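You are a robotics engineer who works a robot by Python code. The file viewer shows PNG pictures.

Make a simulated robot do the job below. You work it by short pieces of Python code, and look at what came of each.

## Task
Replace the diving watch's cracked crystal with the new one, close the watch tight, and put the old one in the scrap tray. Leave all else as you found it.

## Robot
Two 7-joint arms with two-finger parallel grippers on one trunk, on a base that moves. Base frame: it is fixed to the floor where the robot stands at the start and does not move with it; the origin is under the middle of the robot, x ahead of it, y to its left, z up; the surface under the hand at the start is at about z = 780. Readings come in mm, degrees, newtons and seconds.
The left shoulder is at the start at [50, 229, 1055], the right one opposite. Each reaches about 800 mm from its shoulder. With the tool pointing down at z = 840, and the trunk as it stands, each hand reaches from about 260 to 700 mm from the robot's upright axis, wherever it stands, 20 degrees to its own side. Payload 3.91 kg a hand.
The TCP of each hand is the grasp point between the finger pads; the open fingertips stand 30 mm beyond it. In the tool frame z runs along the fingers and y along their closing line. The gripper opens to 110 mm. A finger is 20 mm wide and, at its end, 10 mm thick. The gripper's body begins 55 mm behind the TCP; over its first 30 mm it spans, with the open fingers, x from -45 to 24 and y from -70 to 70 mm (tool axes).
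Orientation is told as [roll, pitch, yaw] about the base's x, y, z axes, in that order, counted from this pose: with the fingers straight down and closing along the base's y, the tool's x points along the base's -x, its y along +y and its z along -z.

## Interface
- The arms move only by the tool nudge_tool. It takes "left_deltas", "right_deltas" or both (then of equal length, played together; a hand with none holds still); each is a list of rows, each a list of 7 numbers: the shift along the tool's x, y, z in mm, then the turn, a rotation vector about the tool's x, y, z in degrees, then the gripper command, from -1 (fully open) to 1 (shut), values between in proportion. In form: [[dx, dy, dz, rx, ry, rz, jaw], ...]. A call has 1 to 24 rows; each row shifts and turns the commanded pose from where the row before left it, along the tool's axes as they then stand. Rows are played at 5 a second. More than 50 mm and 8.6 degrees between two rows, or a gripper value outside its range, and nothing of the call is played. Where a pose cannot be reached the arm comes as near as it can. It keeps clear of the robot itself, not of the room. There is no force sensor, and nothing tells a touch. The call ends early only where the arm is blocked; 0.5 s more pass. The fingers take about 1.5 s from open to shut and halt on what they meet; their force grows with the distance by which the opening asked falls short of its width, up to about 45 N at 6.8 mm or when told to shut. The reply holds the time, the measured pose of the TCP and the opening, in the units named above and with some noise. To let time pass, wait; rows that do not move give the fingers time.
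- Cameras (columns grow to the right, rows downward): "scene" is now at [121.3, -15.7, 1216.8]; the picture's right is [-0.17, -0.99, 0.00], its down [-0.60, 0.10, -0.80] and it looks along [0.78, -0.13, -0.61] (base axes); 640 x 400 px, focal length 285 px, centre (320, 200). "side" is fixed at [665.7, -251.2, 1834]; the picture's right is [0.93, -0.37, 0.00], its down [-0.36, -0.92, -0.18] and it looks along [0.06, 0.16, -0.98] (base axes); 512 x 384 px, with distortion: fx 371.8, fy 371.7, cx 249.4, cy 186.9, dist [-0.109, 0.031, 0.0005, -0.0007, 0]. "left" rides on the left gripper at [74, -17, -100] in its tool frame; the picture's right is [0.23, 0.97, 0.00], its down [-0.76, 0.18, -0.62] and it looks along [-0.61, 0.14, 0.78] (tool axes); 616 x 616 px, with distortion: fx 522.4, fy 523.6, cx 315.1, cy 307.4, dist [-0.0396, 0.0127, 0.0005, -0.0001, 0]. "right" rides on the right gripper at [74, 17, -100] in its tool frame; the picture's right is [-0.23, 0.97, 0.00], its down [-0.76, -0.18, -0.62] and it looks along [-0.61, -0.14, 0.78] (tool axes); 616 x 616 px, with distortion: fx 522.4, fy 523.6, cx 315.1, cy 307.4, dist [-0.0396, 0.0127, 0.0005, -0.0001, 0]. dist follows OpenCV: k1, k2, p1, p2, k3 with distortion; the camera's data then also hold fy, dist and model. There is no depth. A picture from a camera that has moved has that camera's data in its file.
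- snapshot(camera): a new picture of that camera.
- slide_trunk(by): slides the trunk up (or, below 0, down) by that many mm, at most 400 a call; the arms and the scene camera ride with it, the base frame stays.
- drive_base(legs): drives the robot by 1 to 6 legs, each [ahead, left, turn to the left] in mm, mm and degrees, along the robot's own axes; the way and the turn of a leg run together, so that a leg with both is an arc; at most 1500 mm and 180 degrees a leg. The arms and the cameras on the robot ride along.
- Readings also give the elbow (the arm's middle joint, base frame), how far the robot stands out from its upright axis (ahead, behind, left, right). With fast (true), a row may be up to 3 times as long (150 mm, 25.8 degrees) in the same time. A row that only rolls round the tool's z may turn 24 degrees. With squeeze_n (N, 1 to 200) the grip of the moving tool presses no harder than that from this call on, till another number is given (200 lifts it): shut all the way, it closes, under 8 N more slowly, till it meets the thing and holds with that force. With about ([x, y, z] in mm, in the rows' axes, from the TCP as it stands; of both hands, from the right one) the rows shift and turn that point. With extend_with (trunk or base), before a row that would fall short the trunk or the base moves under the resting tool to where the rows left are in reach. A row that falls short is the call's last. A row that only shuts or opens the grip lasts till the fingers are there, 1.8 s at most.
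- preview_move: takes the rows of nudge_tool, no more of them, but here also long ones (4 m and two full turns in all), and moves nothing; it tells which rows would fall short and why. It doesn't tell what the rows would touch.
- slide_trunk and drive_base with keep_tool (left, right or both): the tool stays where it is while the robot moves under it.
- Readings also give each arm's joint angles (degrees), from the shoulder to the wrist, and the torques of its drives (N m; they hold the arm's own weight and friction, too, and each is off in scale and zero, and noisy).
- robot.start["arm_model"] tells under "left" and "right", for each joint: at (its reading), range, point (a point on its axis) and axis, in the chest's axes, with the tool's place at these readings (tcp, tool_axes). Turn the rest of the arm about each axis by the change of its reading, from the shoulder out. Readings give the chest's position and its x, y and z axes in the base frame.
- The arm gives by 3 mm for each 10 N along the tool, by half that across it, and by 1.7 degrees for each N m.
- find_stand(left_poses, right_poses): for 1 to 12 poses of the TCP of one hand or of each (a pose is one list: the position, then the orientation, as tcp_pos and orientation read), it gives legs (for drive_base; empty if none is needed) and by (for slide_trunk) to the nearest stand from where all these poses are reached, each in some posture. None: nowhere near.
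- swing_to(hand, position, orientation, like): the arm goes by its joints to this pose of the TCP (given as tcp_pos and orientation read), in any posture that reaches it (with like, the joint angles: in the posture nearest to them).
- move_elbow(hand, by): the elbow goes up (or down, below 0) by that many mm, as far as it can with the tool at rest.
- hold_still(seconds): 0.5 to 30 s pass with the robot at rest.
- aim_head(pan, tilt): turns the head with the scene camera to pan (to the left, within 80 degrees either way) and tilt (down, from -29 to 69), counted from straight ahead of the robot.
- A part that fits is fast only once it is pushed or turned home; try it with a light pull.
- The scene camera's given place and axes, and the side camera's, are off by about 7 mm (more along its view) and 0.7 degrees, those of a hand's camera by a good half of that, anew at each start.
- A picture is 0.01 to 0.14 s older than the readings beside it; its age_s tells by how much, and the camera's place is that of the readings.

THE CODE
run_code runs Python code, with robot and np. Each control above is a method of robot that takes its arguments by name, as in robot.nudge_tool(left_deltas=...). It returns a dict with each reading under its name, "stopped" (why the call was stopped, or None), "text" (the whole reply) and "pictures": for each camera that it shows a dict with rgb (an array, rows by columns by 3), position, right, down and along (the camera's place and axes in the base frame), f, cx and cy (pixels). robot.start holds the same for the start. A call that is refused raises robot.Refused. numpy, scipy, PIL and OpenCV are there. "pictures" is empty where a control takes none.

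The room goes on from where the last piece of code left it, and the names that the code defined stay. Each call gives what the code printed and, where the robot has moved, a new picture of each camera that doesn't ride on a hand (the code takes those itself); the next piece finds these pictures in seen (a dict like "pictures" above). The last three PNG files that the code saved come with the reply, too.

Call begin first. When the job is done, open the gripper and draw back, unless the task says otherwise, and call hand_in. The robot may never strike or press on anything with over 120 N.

Request:
begin()

```text
The code runs in /workdir/runs/start0.
time_s: 0.0
left_tcp_pos: [459.6, 141.2, 1044.3]
left_orientation: [0.0, 0.0, 0.1]
left_width: 110.0
left_joint angles: [103.3, 32.4, -75.5, 91.2, -77.6, 111.0, -117.5]
left_joint torques: [14.83, 0.65, 4.88, -0.64, -0.11, 0.19, 0.09]
left_elbow: [313.8, 378.3, 1126.1]
right_tcp_pos: [521.3, -246.7, 1010.5]
right_orientation: [0.0, 0.0, 0.1]
right_width: 109.9
right_joint angles: [94.0, 39.3, -68.7, 79.8, -91.1, 114.0, -139.1]
right_joint torques: [10.31, 0.64, 3.61, 0.22, -0.06, -0.13, 0.07]
right_elbow: [303.9, -410.1, 1078.5]
trunk travel left (down, up): [-275.0, 228.0]
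robot x, y, heading: [0.1, 3.0, 0.0]
stands out: [569.0, 295.0, 447.0, 482.0]
chest position: [-1.4, -0.3, 1055.2]
chest axes: [[1.0, 0.0, 0.0], [0.0, 1.0, 0.0], [0.0, 0.0, 1.0]]
head pan, tilt: [-9.7, 37.2]
at 0 s; pictures: scene, side
```

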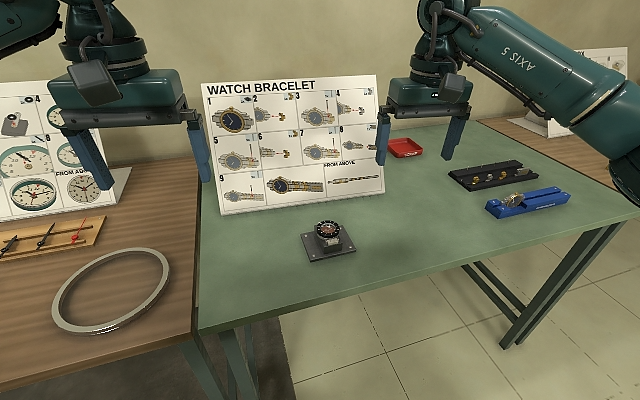

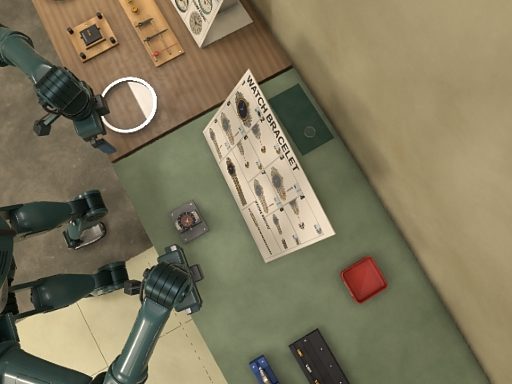

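```python
import cv2, json
from PIL import Image
print({k:v for k,v in robot.start.items() if k not in ('pictures','text')})
def save(rgb,name,scale=1,crop=None):
    a=rgb
    if crop is not None:
        x0,y0,x1,y1=crop; a=a[y0:y1,x0:x1]
    if scale!=1: a=cv2.resize(a,None,fx=scale,fy=scale,interpolation=cv2.INTER_CUBIC)
    Image.fromarray(a).save(name)
P=robot.start['pictures']
for k in P: print(k,{a:b for a,b in P[k].items() if a!='rgb'})
save(P['side']['rgb'],'side.png',3)
r=robot.snapshot(camera='right'); save(r['pictures']['right']['rgb'],'right.png',1.5)
print({a:b for a,b in r['pictures']['right'].items() if a!='rgb'})
r=robot.snapshot(camera='left'); save(r['pictures']['left']['rgb'],'left.png',1.5)
```

```text
{'stopped': None, 'time_s': 0.0, 'left_tcp_pos': [459.6, 141.2, 1044.3], 'left_orientation': [0.0, 0.0, 0.1], 'left_width': 110.0, 'left_joint angles': [103.3, 32.4, -75.5, 91.2, -77.6, 111.0, -117.5], 'left_joint torques': [14.83, 0.65, 4.88, -0.64, -0.11, 0.19, 0.09], 'left_elbow': [313.8, 378.3, 1126.1], 'right_tcp_pos': [521.3, -246.7, 1010.5], 'right_orientation': [0.0, 0.0, 0.1], 'right_width': 109.9, 'right_joint angles': [94.0, 39.3, -68.7, 79.8, -91.1, 114.0, -139.1], 'right_joint torques': [10.31, 0.64, 3.61, 0.22, -0.06, -0.13, 0.07], 'right_elbow': [303.9, -410.1, 1078.5], 'trunk travel left (down, up)': [-275.0, 228.0], 'robot x, y, heading': [0.1, 3.0, 0.0], 'stands out': [569.0, 295.0, 447.0, 482.0], 'chest position': [-1.4, -0.3, 1055.2], 'chest axes': [[1.0, 0.0, 0.0], [0.0, 1.0, 0.0], [0.0, 0.0, 1.0]], 'head pan, tilt': [-9.7, 37.2], 'arm_model': {'left': {'at': [103.31, 32.43, -75.49, 91.18, -77.55, 111.03, -117.49], 'range': [[-66.0, 170.0], [-23.0, 147.0], [-147.0, 147.0], [2.0, 144.0], [-164.0, 164.0], [-115.0, 115.0], [-172.0,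 172.0]], 'point': [[50.0, 164.6, 0.0], [50.0, 229.0, 0.0], [126.4, 278.9, 18.1], [313.6, 378.9, 67.5], [371.5, 309.8, 106.0], [459.3, 140.9, 179.3], [459.4, 140.9, 124.3]], 'axis': [[0.0, -1.0, 0.0], [-0.2302, 0.0, 0.9731], [-0.8213, -0.5363, -0.1943], [0.3537, -0.2115, -0.9111], [-0.4305, 0.828, -0.3593], [0.8871, 0.4615, 0.0006], [-0.0008, 0.0001, 1.0]], 'slides': [False, False, False, False, False, False, False], 'tcp': [459.5, 140.9, -10.7], 'tool_axes': [[-1.0, 0.0001, -0.0008], [0.0001, 1.0, -0.0001], [0.0008, -0.0001, -1.0]]}, 'right': {'at': [93.98, 39.32, -68.72, 79.84, -91.14, 113.97, -139.12], 'range': [[-66.0, 170.0], [-23.0, 147.0], [-147.0, 147.0], [2.0, 144.0], [-164.0, 164.0], [-115.0, 115.0], [-172.0, 172.0]], 'point': [[50.0, -164.6, 0.0], [50.0, -229.0, 0.0], [121.8, -287.9, 5.0], [300.5, -411.0, 24.7], [380.1, -368.6, 63.4], [521.1, -246.7, 146.2], [521.1, -246.7, 91.2]], 'axis': [[0.0, -1.0, 0.0], [0.0695, 0.0, -0.9976], [0.7718, -0.6336, 0.0538], [-0.2942, -0.2808, 0.9136], [0.6911, 0.5978, 0.4063], [-0.6542, 0.7563, 0.0], [0.0, 0.0, -1.0]], 'slides': [False, False, False, False, False, False, False], 'tcp': [521.1, -246.7, -43.8], 'tool_axes': [[-1.0, 0.0004, 0.0], [0.0004, 1.0, 0.0], [0.0, 0.0, -1.0]]}}}
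scene {'position': array([ 121.3,  -15.7, 1216.8]), 'right': array([-0.1686, -0.9857,  0.    ]), 'down': array([-0.5965,  0.102 , -0.7961]), 'along': array([ 0.7847, -0.1342, -0.6052]), 'f': 285.3, 'cx': 320.0, 'cy': 200.0, 'age_s': 0.015}
right {'position': array([ 448.3, -229.4, 1110. ]), 'right': array([2.284e-01, 9.736e-01, 1.000e-04]), 'down': array([ 0.76  , -0.1784,  0.625 ]), 'along': array([ 0.6085, -0.1426, -0.7806]), 'f': 522.4, 'cx': 315.1, 'cy': 307.4, 'fy': 523.6, 'dist': array([-0.0396,  0.0127,  0.0005, -0.0001,  0.    ]), 'model': 'radial', 'age_s': 0.042}
left {'position': array([ 385.6,  123.9, 1143.9]), 'right': array([-0.2264,  0.9741, -0.0011]), 'down': array([0.7616, 0.1776, 0.6233]), 'along': array([ 0.6072,  0.1404, -0.782 ]), 'f': 522.4, 'cx': 315.1, 'cy': 307.4, 'fy': 523.6, 'dist': array([-0.0396,  0.0127,  0.0005, -0.0001,  0.    ]), 'model': 'radial', 'age_s': 0.025}
side {'position': array([ 665.7, -251.2, 1834. ]), 'right': array([ 0.93  , -0.3677,  0.    ]), 'down': array([-0.3619, -0.9153, -0.1766]), 'along': array([ 0.0649,  0.1642, -0.9843]), 'f': 371.8, 'cx': 249.4, 'cy': 186.9, 'fy': 371.7, 'dist': array([-0.109 ,  0.031 ,  0.0005, -0.0007,  0.    ]), 'model': 'radial', 'age_s': 0.117}
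{'position': array([ 448.3, -229.4, 1110. ]), 'right': array([2.284e-01, 9.736e-01, 1.000e-04]), 'down': array([ 0.76  , -0.1784,  0.625 ]), 'along': array([ 0.6085, -0.1426, -0.7806]), 'f': 522.4, 'cx': 315.1, 'cy': 307.4, 'fy': 523.6, 'dist': array([-0.0396,  0.0127,  0.0005, -0.0001,  0.    ]), 'model': 'radial', 'age_s': 0.042}
at 0 s; pictures: side.png, right.png, left.png
```

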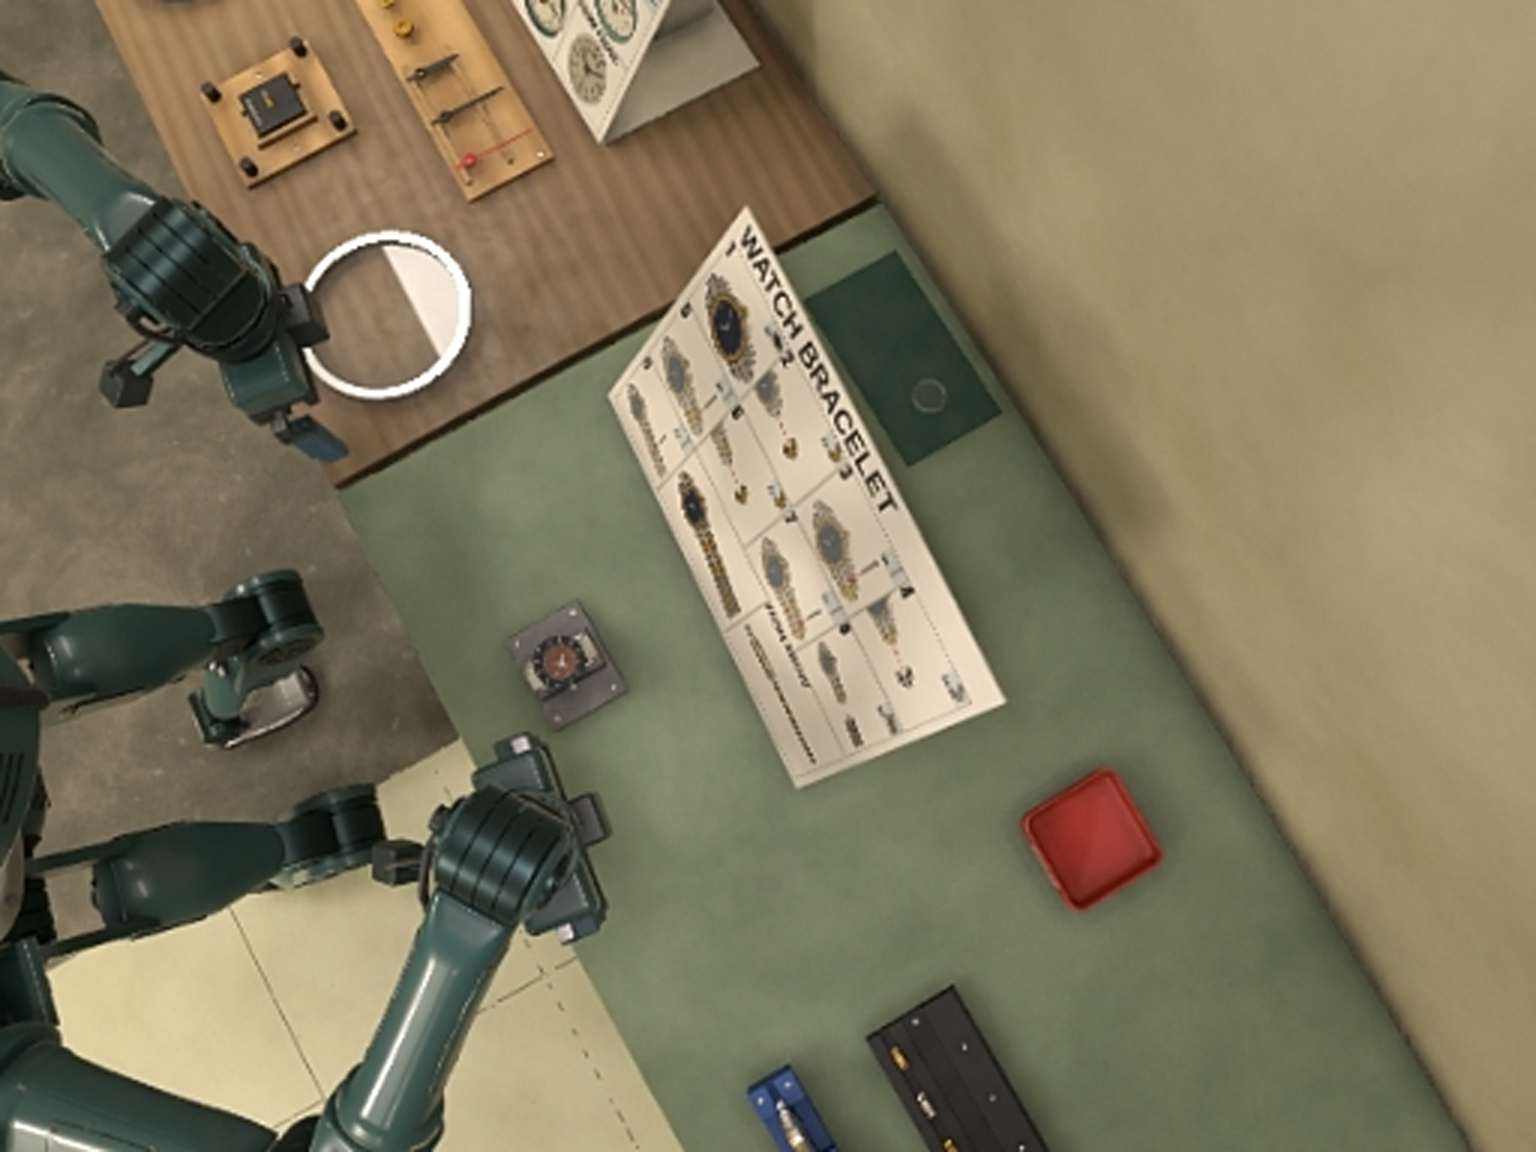

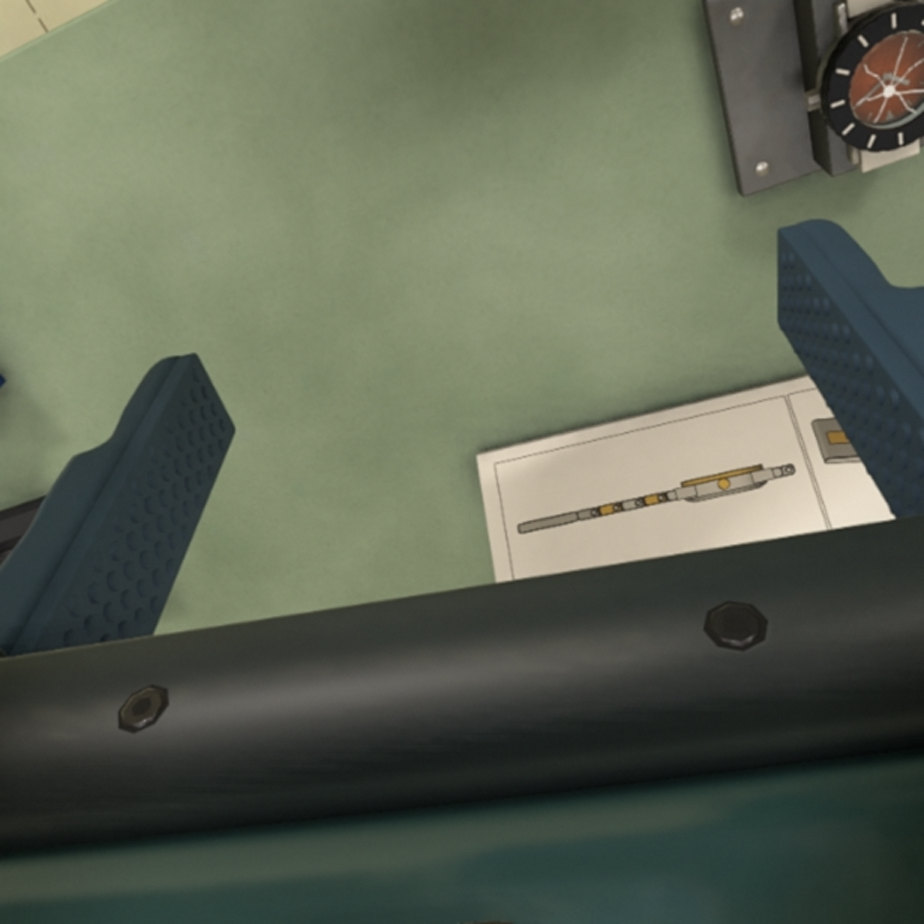

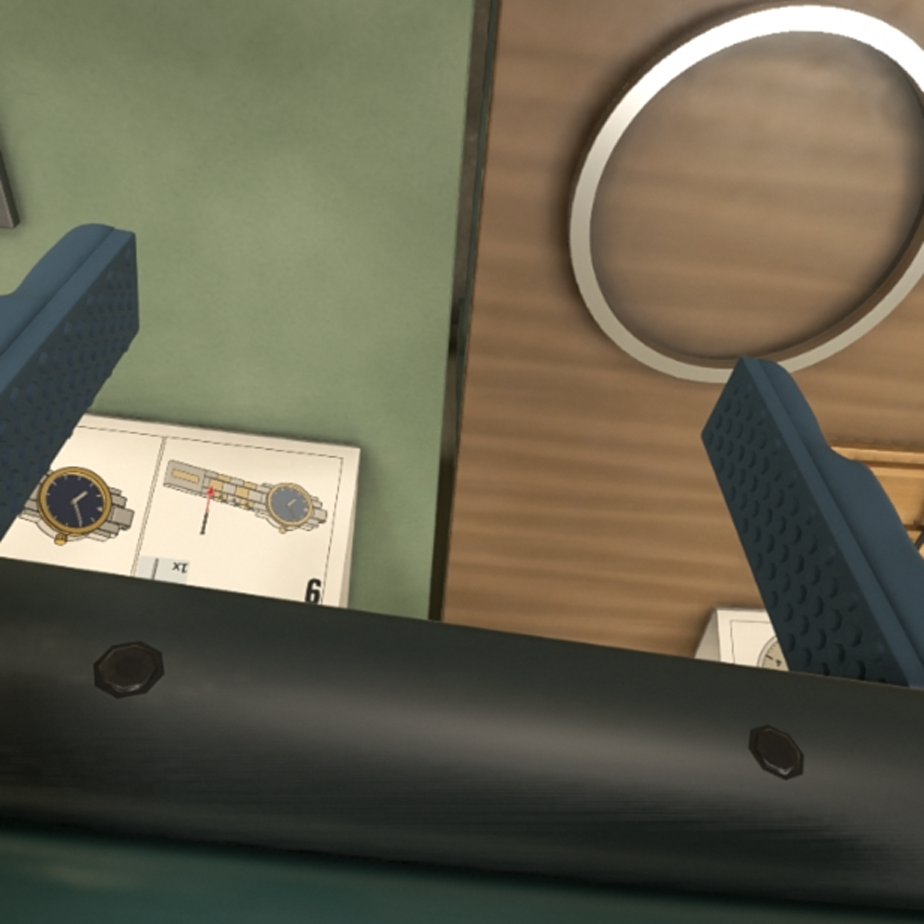

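```python
from scipy.spatial.transform import Rotation as Rot
def ray(p,u,v):
    K=np.array([[p['f'],0,p['cx']],[0,p.get('fy',p['f']),p['cy']],[0,0,1.]])
    d=np.array(p.get('dist',np.zeros(5)),float)
    x,y=cv2.undistortPoints(np.array([[[u,v]]],float),K,d)[0,0]
    r=x*np.array(p['right'])+y*np.array(p['down'])+np.array(p['along'])
    return np.array(p['position'],float), r/np.linalg.norm(r)
def onz(p,u,v,z):
    o,r=ray(p,u,v); return o+r*(z-o[2])/r[2]
def proj(p,X):
    X=np.atleast_2d(np.array(X,float))-np.array(p['position'])
    M=np.array([p['right'],p['down'],p['along']])
    c=X@M.T
    K=np.array([[p['f'],0,p['cx']],[0,p.get('fy',p['f']),p['cy']],[0,0,1.]])
    d=np.array(p.get('dist',np.zeros(5)),float)
    return cv2.projectPoints(c,np.zeros(3),np.zeros(3),K,d)[0][:,0]
def tri(obs):
    A=np.zeros((3,3));b=np.zeros(3);rs=[]
    for p,u,v in obs:
        o,r=ray(p,u,v);M=np.eye(3)-np.outer(r,r);A+=M;b+=M@o;rs.append((o,M))
    X=np.linalg.solve(A,b)
    return X,[round(float(np.linalg.norm(M@(X-o))),1) for o,M in rs]
np.set_printoptions(precision=2,suppress=True)
S=P['side'];C=P['scene']
print('watch',tri([(S,560/3,662/3),(C,328,230)]))
print('crystal',onz(S,929/3,396/3,783))
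print('mat',[onz(S,u/3,v/3,781) for u,v in [(895,251),(1002,412),(911,465),(806,298)]])
print('tray',tri([(S,1092/3,838/3),(C,405,148)]),onz(S,1092/3,838/3,785))
print('poster TL',tri([(S,747/3,206/3),(C,201,83)]))
print('poster TR',tri([(S,1007/3,702/3),(C,376,75)]))
print('poster BL',tri([(S,608/3,398/3),(C,221,215)]))
print('poster BR',tri([(S,798/3,788/3),(C,385,193)]))
print('table corner',tri([(S,338/3,490/3),(C,198,330)]))
print('table edge',onz(S,338/3,490/3,780),onz(S,680/3,1150/3,780),onz(S,880/3,203/3,780),onz(S,1470/3,1150/3,780))
save(C['rgb'],'scene.png',2.5)
save(S['rgb'],'sidec.png',8,(250,70,350,170))
```

```text
watch (array([ 538.22, -104.62,  815.94]), [1.1, 1.1])
crystal [962.21  12.33 783.  ]
mat [array([992.74, 168.17, 781.  ]), array([1024.1 ,  -28.76,  781.  ]), array([918.11, -45.64, 781.  ]), array([888.38, 153.39, 781.  ])]
tray (array([ 937.48, -443.29,  772.25]), [4.0, 4.0]) [ 935.97 -437.39  785.  ]
poster TL (array([ 819.9 ,  137.07, 1041.24]), [3.7, 3.7])
poster TR (array([ 853.41, -283.33, 1031.68]), [1.4, 1.4])
poster BL (array([666.34, 127.25, 782.32]), [0.2, 0.2])
poster BR (array([ 700.03, -291.62,  771.06]), [1.0, 1.0])
table corner (array([385.58, 136.93, 780.28]), [2.0, 2.0])
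table edge [385.38 139.16 780.  ] [ 479.91 -554.48  780.  ] [1000.01  223.8   780.  ] [1157.67 -844.06  780.  ]
at 0 s; pictures: scene.png, sidec.png
```

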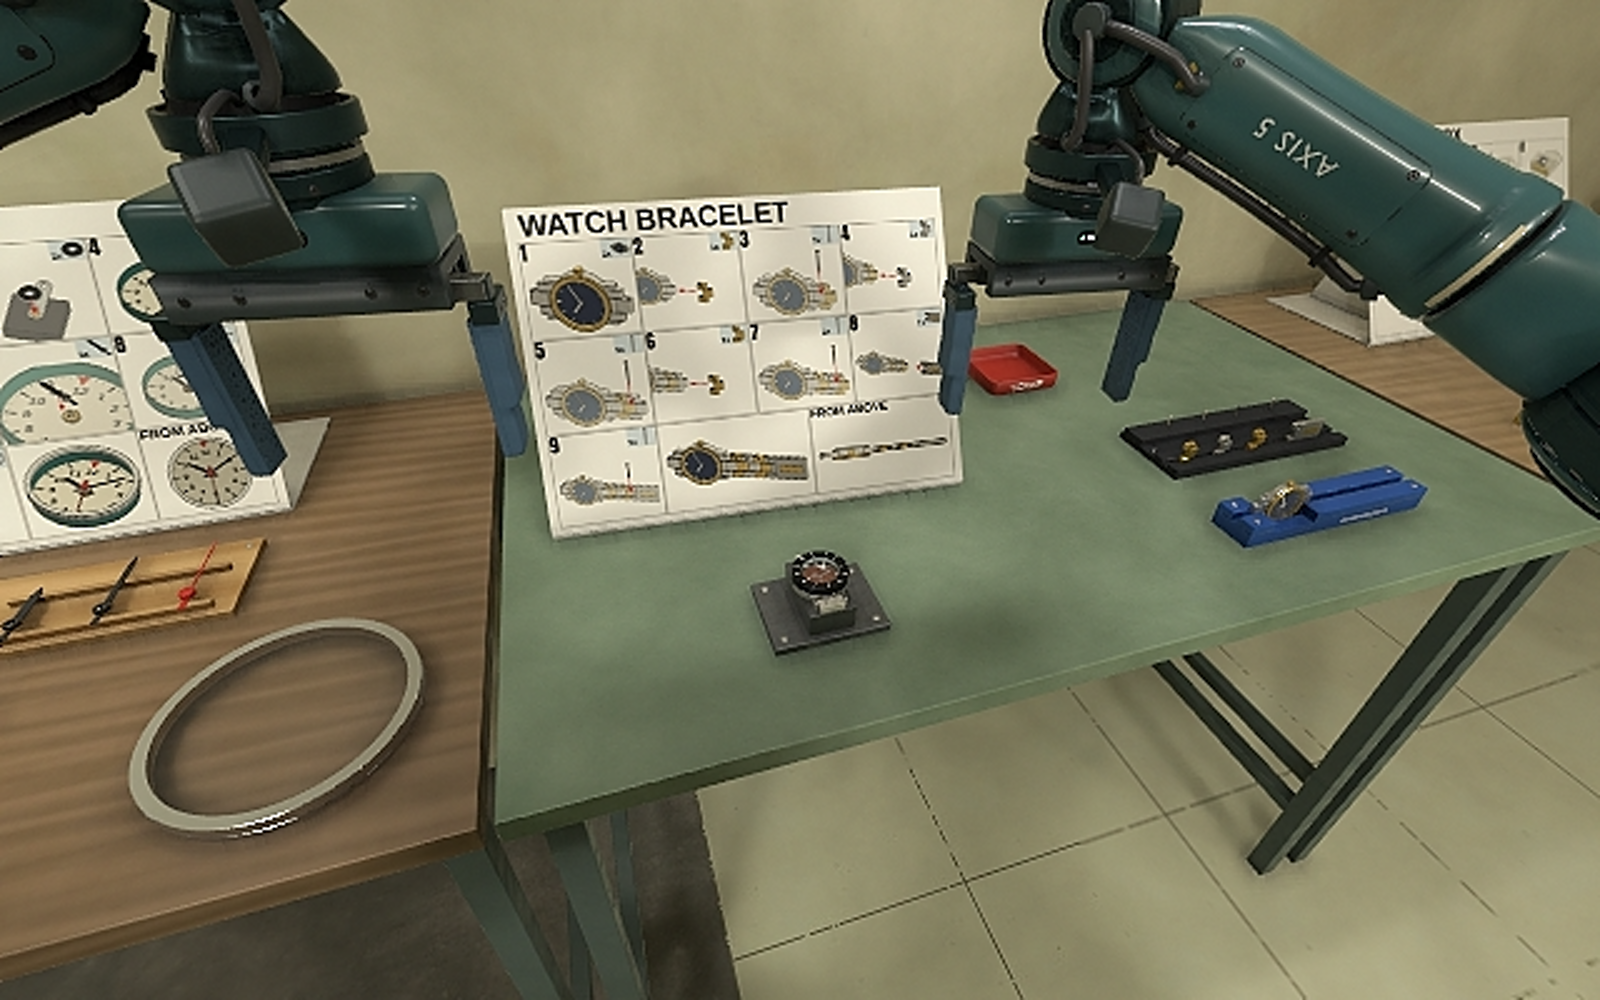

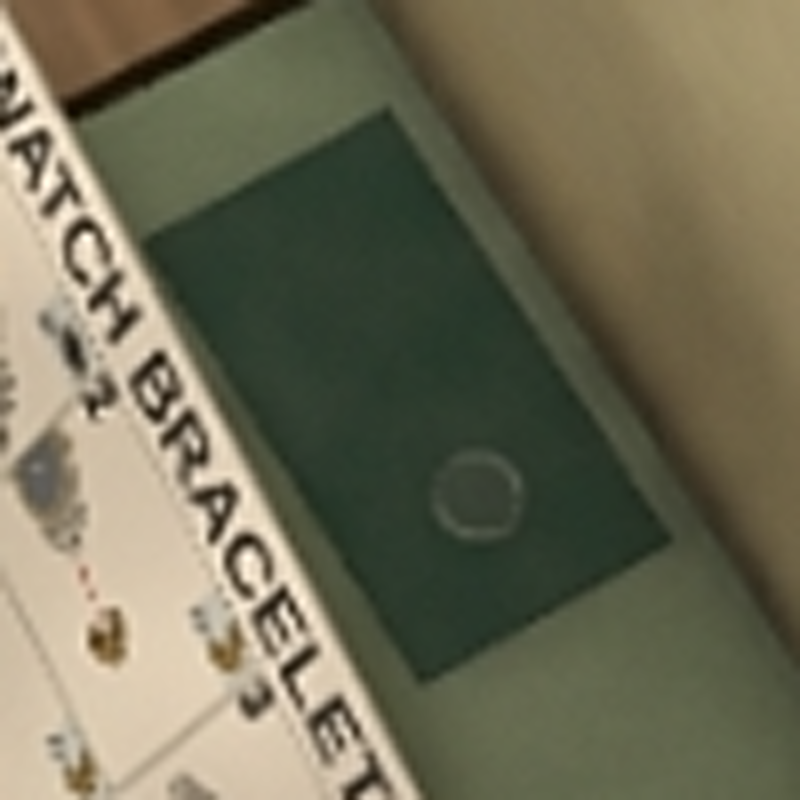

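```python
R0=np.diag([-1.,1,-1])
def o2R(o): return Rot.from_euler('xyz',o,degrees=True).as_matrix()@R0
def R2o(R): return Rot.from_matrix(R@R0.T).as_euler('xyz',degrees=True)
ST={'last':robot.start}
JAW={'left':-1.,'right':-1.}
def w2j(w): return float(np.clip(1-2*w/110.,-1,1))
def upd(r):
    if 'left_tcp_pos' in r: ST['last']=r
    return r
def pose(h):
    r=ST['last']; return np.array(r[h+'_tcp_pos'],float),o2R(r[h+'_orientation'])
def show(h=None,j=True):
    r=ST['last']
    for k in ([h] if h else ['left','right']):
        print(k,'t',r['time_s'],r[k+'_tcp_pos'],r[k+'_orientation'],'w',r[k+'_width'],'stopped',r['stopped'])
        if j: print('   q',r[k+'_joint angles'],'tau',r[k+'_joint torques'],'elb',r[k+'_elbow'])
def mkrows(p0,Ra,p1,Rb,jaw,step=25,astep=7):
    rv=Rot.from_matrix(Ra.T@Rb).as_rotvec()
    n=max(1,int(np.ceil(np.linalg.norm(p1-p0)/step)),int(np.ceil(np.degrees(np.linalg.norm(rv))/astep)))
    rows=[];R=Ra.copy();dR=Rot.from_rotvec(rv/n).as_matrix()
    for i in range(n):
        d=R.T@((p1-p0)/n)
        rows.append([float(x) for x in (*d,*np.degrees(rv/n),jaw)])
        R=R@dR
    return rows
def play(h,rows,**kw):
    r=None
    for i in range(0,len(rows),24):
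        r=upd(robot.nudge_tool(**{h+'_deltas':rows[i:i+24]},**kw))
        JAW[h]=rows[i:i+24][-1][6]
        if r['stopped']:
            print('STOPPED',r['stopped']);break
    return r
def move(h,p=None,o=None,jaw=None,step=25,astep=7,**kw):
    p0,Ra=pose(h)
    p1=p0 if p is None else np.array(p,float)
    Rb=Ra if o is None else (o2R(o) if np.ndim(o)==1 else np.array(o))
    return play(h,mkrows(p0,Ra,p1,Rb,JAW[h] if jaw is None else jaw,step,astep),**kw)
def prev(h,way):
    p0,Ra=pose(h);rows=[]
    for p,o in way:
        p1=np.array(p,float);Rb=o2R(o) if np.ndim(o)==1 else np.array(o)
        rows+=mkrows(p0,Ra,p1,Rb,JAW[h],step=4000,astep=170);p0,Ra=p1,Rb
    return robot.preview_move(**{h+'_deltas':rows})
PIC={}
def snap(c,name=None,scale=1.5,crop=None,key=None):
    r=robot.snapshot(camera=c);upd(r);p=r['pictures'][c]
    if name: save(p['rgb'],name,scale,crop)
    if key: PIC[key]=p
    return p
r=move('right',[538,-105,900],[0,0,0]);show('right');print(r['text'])
p=snap('right','r1.png',1.5,key='w1')
```

```text
right t 2.1 [538.4, -104.3, 901.9] [-0.1, 0.1, 0.1] w 109.9 stopped None
   q [91.2, 22.8, -84.7, 75.8, -90.3, 96.0, -126.9] tau [11.75, 1.62, 4.29, -0.12, -0.11, -0.28, 0.12] elb [339.4, -330.1, 1059.2]
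time_s: 2.1
left_tcp_pos: [459.5, 141.1, 1044.4]
left_orientation: [0.0, -0.1, 0.1]
left_width: 110.0
left_joint angles: [103.5, 32.3, -75.4, 90.9, -77.4, 111.3, -117.5]
left_joint torques: [14.9, 0.86, 4.89, -0.65, -0.14, 0.13, 0.06]
left_elbow: [312.7, 376.7, 1122.3]
right_tcp_pos: [538.4, -104.3, 901.9]
right_orientation: [-0.1, 0.1, 0.1]
right_width: 109.9
right_joint angles: [91.2, 22.8, -84.7, 75.8, -90.3, 96.0, -126.9]
right_joint torques: [11.75, 1.62, 4.29, -0.12, -0.11, -0.28, 0.12]
right_elbow: [339.4, -330.1, 1059.2]
right joints allow a turn about the tool's z of: [300.0, -40.0]
trunk travel left (down, up): [-275.0, 228.0]
robot x, y, heading: [0.1, 3.0, 0.0]
stands out: [587.0, 295.0, 447.0, 396.0]
chest position: [-0.4, 0.4, 1053.4]
chest axes: [[1.0, 0.0, 0.0001], [0.0, 1.0, 0.0001], [-0.0001, -0.0001, 1.0]]
head pan, tilt: [-9.7, 37.2]
at 2 s; pictures: scene, side, r1.png
```

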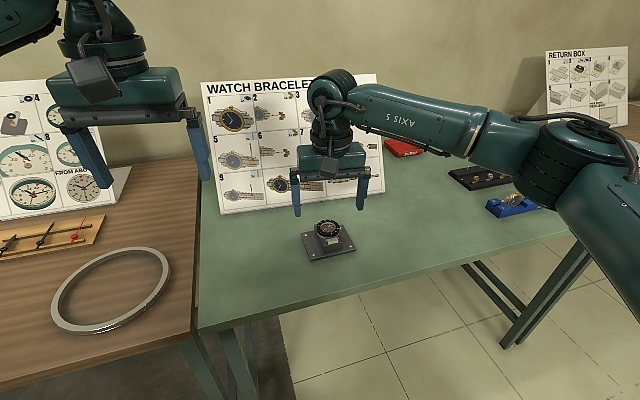

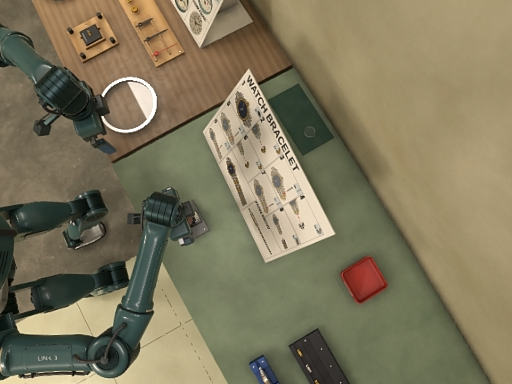

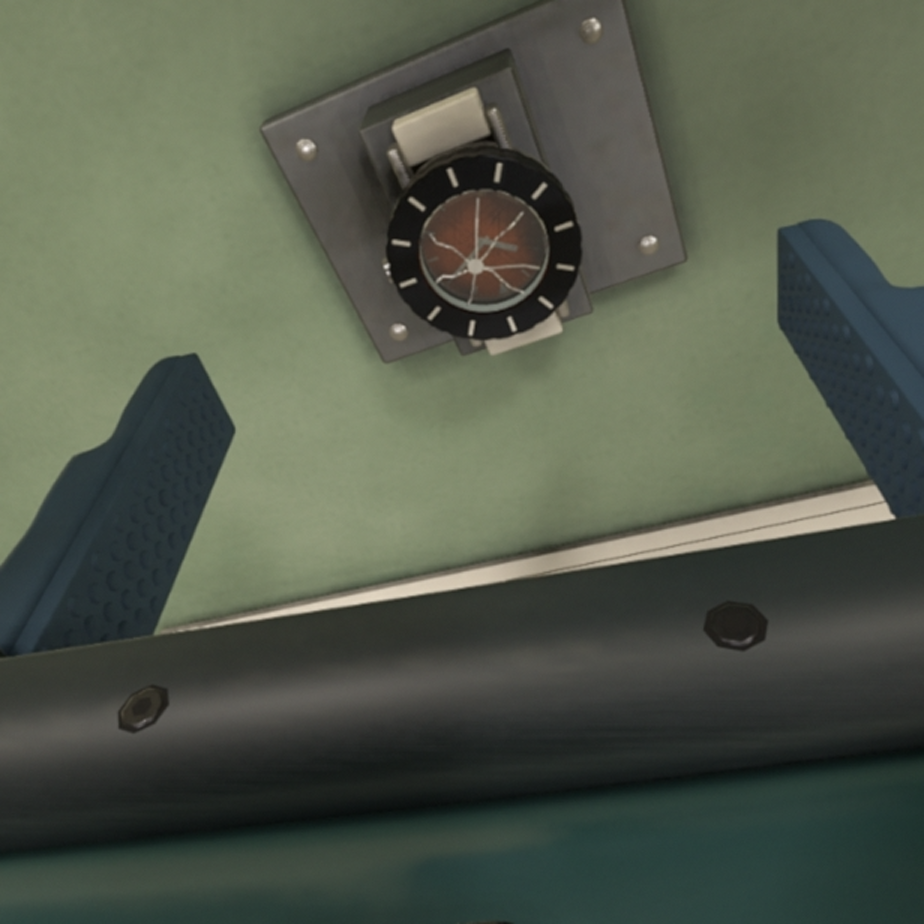

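```python
save(PIC['w1']['rgb'],'r1.png',5,(230,50,420,250))
r=move('right',[530,-105,865],[0,0,0]);show('right')
p=snap('right','r2.png',4,(200,80,460,340),key='w2')
# oblique view: tilt the hand so that the fingers point forward and down
r=move('right',[520,-105,875],[0,-30,0]);show('right')
p=snap('right','r3.png',1.5,key='w3')
```

```text
right t 3.0 [529.9, -107.9, 864.1] [0.0, 0.0, 0.1] w 109.9 stopped None
   q [87.7, 24.3, -86.2, 79.0, -92.6, 92.4, -125.4] tau [11.16, 1.83, 4.48, 0.01, 0.04, -0.19, 0.11] elb [342.1, -340.4, 1041.7]
right t 4.5 [520.6, -103.2, 874.0] [0.2, -30.2, -0.4] w 109.9 stopped None
   q [90.7, 33.6, -92.6, 106.9, -119.5, 79.6, -103.2] tau [9.97, 1.4, 4.74, -0.77, -0.27, -0.18, 0.07] elb [319.7, -385.8, 1050.7]
at 4 s; pictures: scene, side, r1.png, r2.png, r3.png
```

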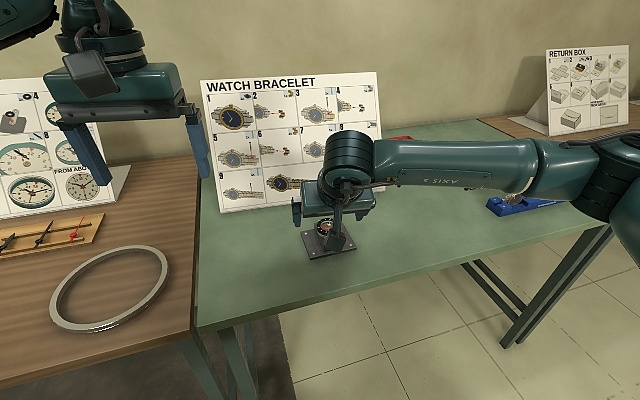

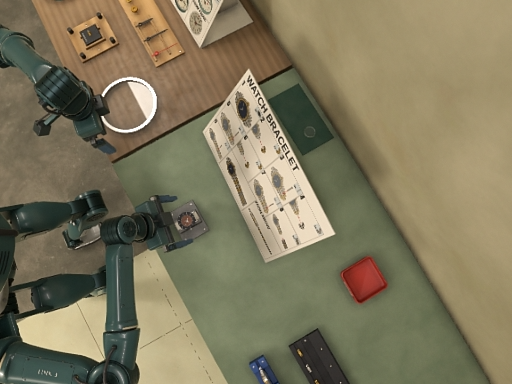

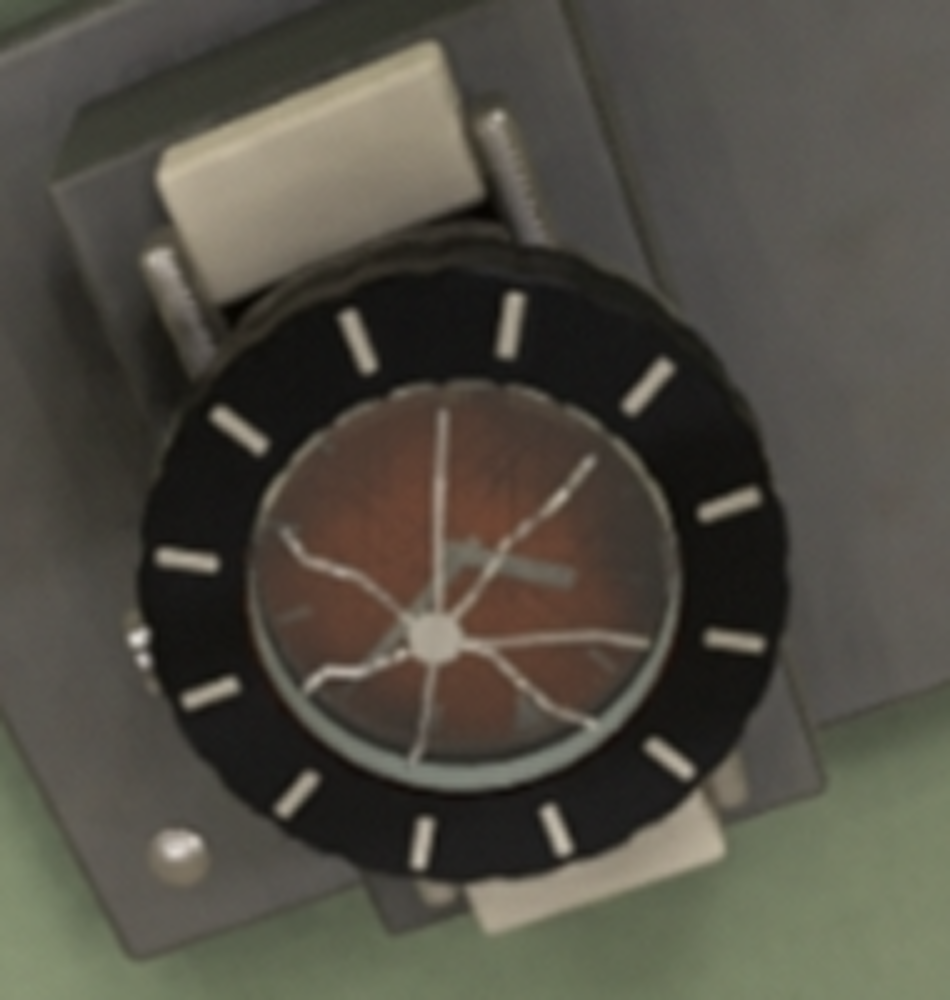

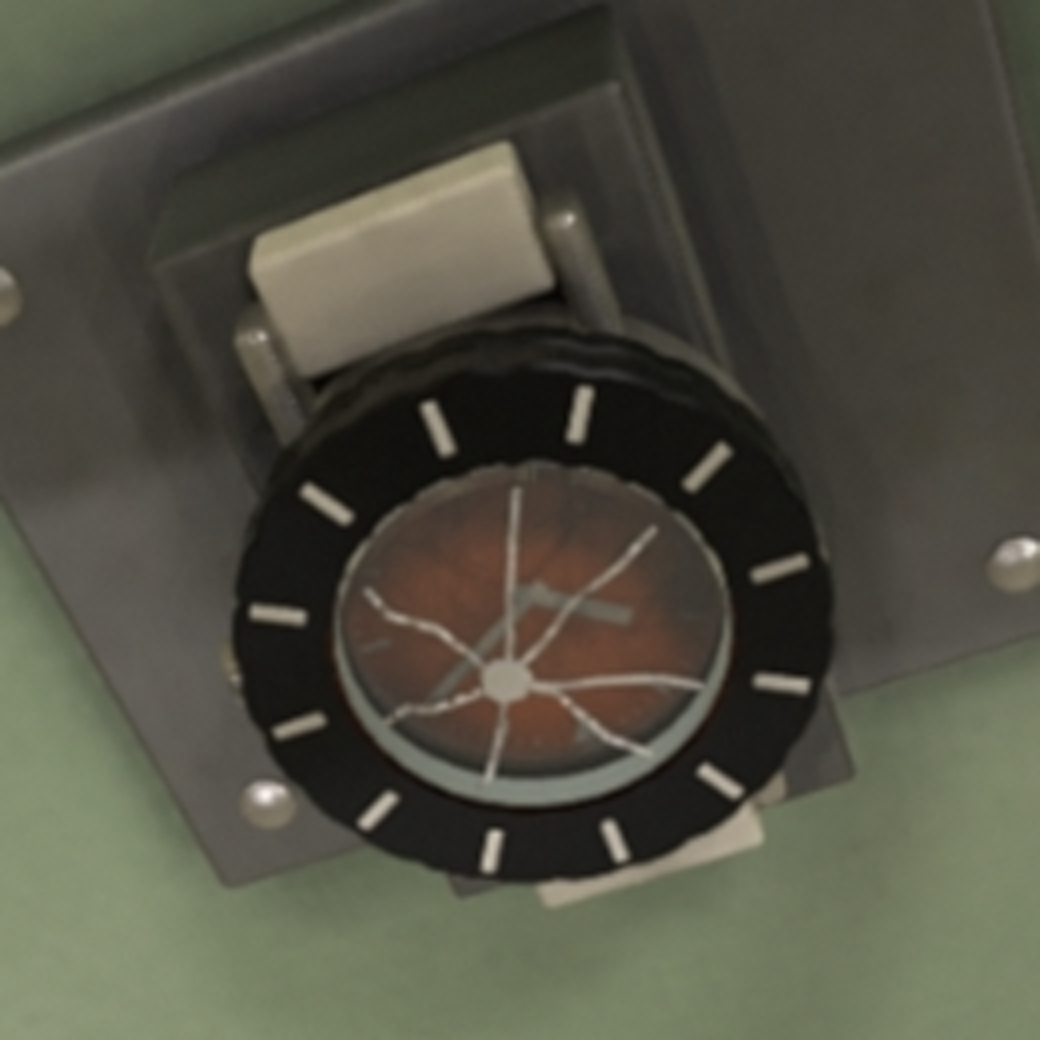

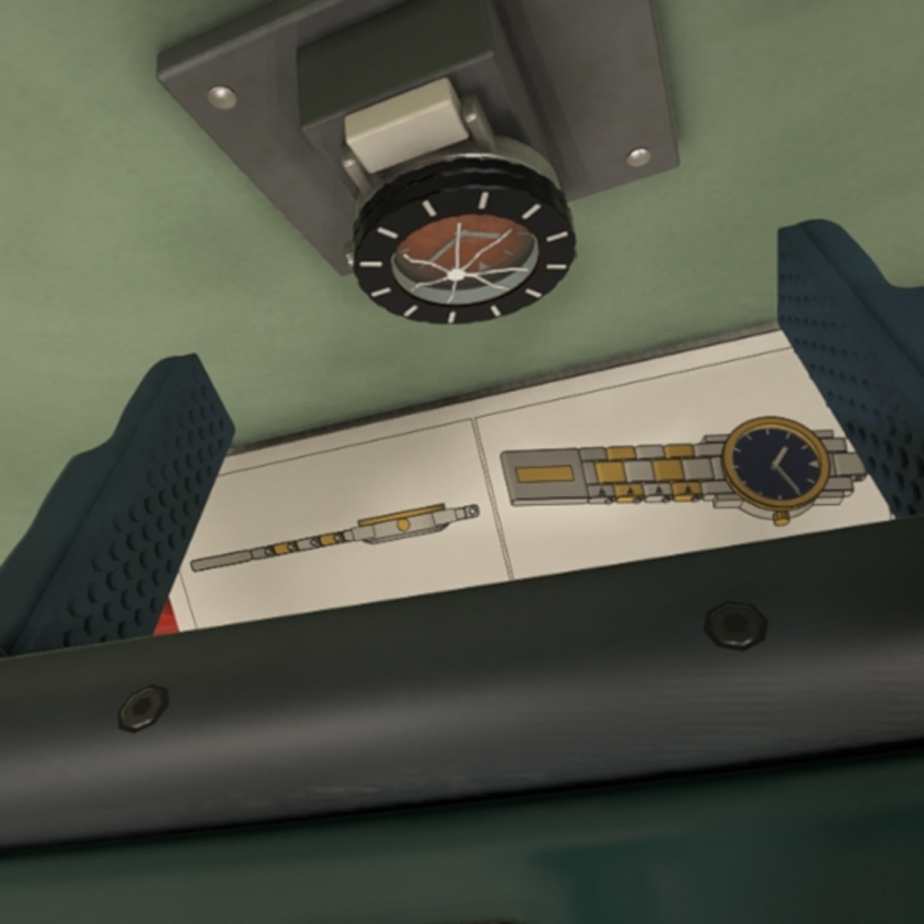

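```python
r=upd(robot.hold_still(seconds=1));show('right')
p=snap('right',key='w3')
CMD={'right':(np.array([519.7,-102.8,874.0]),o2R([0.1,-30.1,-0.2])),'left':(np.array([459.6,141.1,1044.3]),o2R([0,0,0.1]))}
def play(h,rows,**kw):
    r=None
    for i in range(0,len(rows),24):
        ch=rows[i:i+24]
        r=upd(robot.nudge_tool(**{h+'_deltas':ch},**kw))
        JAW[h]=ch[-1][6]
        p,R=CMD[h]
        for row in ch:
            p=p+R@np.array(row[:3]);R=R@Rot.from_rotvec(np.radians(row[3:6])).as_matrix()
        CMD[h]=(p,R)
        if r['stopped']:
            print('STOPPED',r['stopped']);CMD[h]=pose(h);break
    return r
def move(h,p=None,o=None,jaw=None,step=25,astep=7,**kw):
    p0,Ra=CMD[h]
    p1=p0 if p is None else np.array(p,float)
    Rb=Ra if o is None else (o2R(o) if np.ndim(o)==1 else np.array(o))
    return play(h,mkrows(p0,Ra,p1,Rb,JAW[h] if jaw is None else jaw,step,astep),**kw)
def err(h):
    p,R=pose(h);pc,Rc=CMD[h]
    print(h,'cmd',pc,R2o(Rc),'meas-cmd',p-pc,np.degrees(Rot.from_matrix(R@Rc.T).as_rotvec()))
r=move('right',[515,-105,850],[0,-47,0]);show('right');err('right')
r=upd(robot.hold_still(seconds=1));err('right')
p=snap('right','r4.png',4,(170,120,470,350),key='w4')
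save(p['rgb'],'r5.png',1.5)
```

```text
right t 5.5 [521.5, -101.9, 874.4] [0.2, -30.1, -0.4] w 109.9 stopped None
   q [90.7, 33.6, -92.5, 106.8, -119.3, 79.7, -103.3] tau [9.79, 0.63, 4.7, -0.62, -0.36, -0.27, 0.08] elb [319.7, -385.8, 1050.7]
right t 6.5 [515.6, -104.0, 850.7] [-0.1, -47.1, -0.1] w 109.9 stopped None
   q [86.0, 35.6, -98.9, 116.3, -145.8, 78.2, -89.3] tau [8.96, 0.28, 4.34, 0.73, -0.49, -0.08, 0.05] elb [312.9, -396.8, 1028.1]
right cmd [ 515. -105.  850.] [ -0. -47.   0.] meas-cmd [0.6 1.  0.7] [-0.07 -0.1  -0.17]
right cmd [ 515. -105.  850.] [ -0. -47.   0.] meas-cmd [0.7 1.  0.9] [-0.14 -0.1  -0.15]
at 7 s; pictures: scene, side, r4.png, r5.png
```

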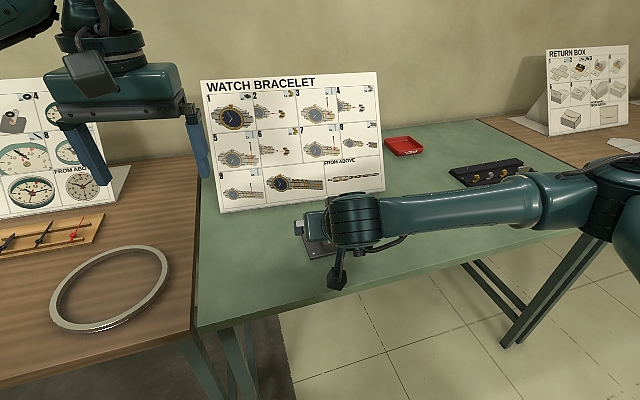

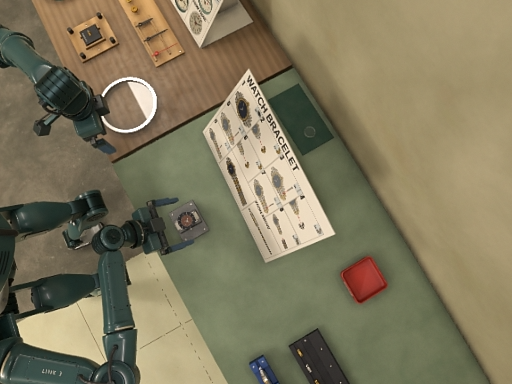

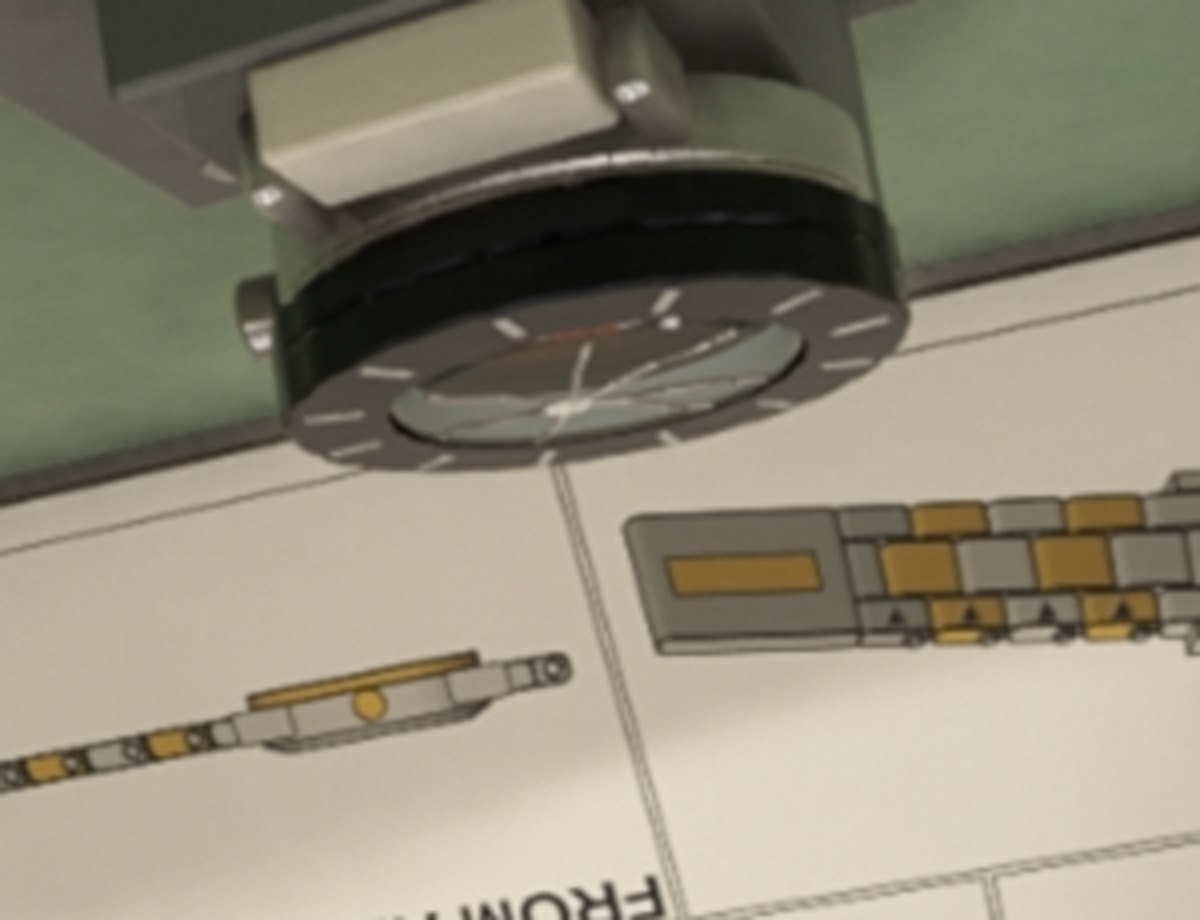

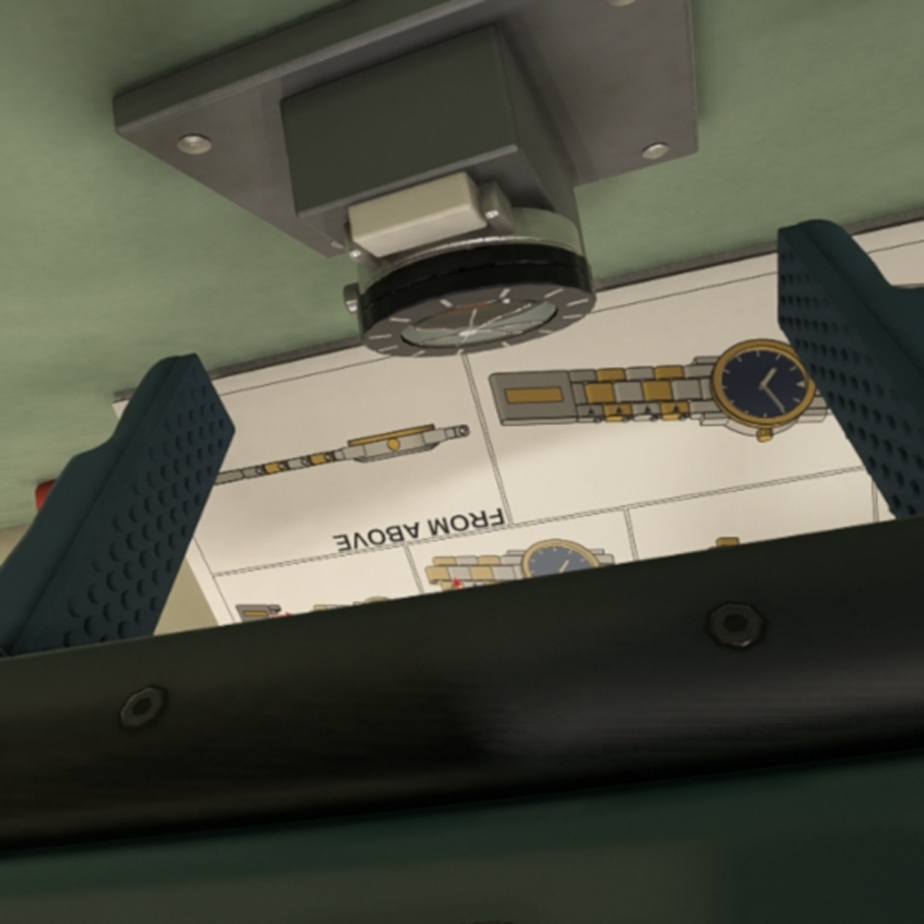

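```python
def snapk(h,key,name=None,scale=1.5,crop=None,wait=0.6):
    if wait: upd(robot.hold_still(seconds=wait))
    p=snap(h,name,scale,crop)
    p['tcp'],p['R']=pose(h);p['hand']=h;p['w']=ST['last'][h+'_width']
    PIC[key]=p;return p
PIC['w4']['tcp'],PIC['w4']['R']=pose('right');PIC['w4']['hand']='right'
move('right',[520,-105,880],[0,-30,0]);snapk('right','c0')
move('right',[538,-105,900],[0,0,0]);snapk('right','c1')
move('right',[538,-105,868],[0,0,0]);snapk('right','c2')
for i,y in enumerate([-60,-120,-180,-240]):
    move('right',None,[0,0,y],astep=15);err('right');snapk('right','c%d'%(3+i))
    print(ST['last']['right_joint angles'])
ims=[PIC['c%d'%i]['rgb'][60:360,170:470] for i in range(1,7)]
save(np.vstack([np.hstack(ims[:3]),np.hstack(ims[3:])]),'m.png',1.6)
```

```text
right cmd [ 538. -105.  868.] [  0.   0. -60.] meas-cmd [1.3 1.5 1.1] [ 0.05 -0.09 -0.5 ]
[90.4, 23.4, -88.8, 76.7, -90.0, 91.3, -66.5]
right cmd [ 538. -105.  868.] [   0.    0. -120.] meas-cmd [0.7 0.8 1.9] [-0.05 -0.09 -0.5 ]
[90.2, 23.2, -88.4, 76.5, -90.3, 91.7, -6.3]
right cmd [ 538. -105.  868.] [   0.    0. -180.] meas-cmd [-0.3  0.3  0.9] [ 0.   0.1 -0.2]
[89.9, 23.3, -88.8, 76.6, -90.3, 91.1, 53.4]
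right cmd [ 538. -105.  868.] [  0.   0. 120.] meas-cmd [ 0.1 -0.2  1.3] [ 0.19 -0.12 -0.2 ]
[89.6, 23.3, -88.2, 76.7, -90.7, 91.4, 113.5]
at 20 s; pictures: scene, side, m.png
```

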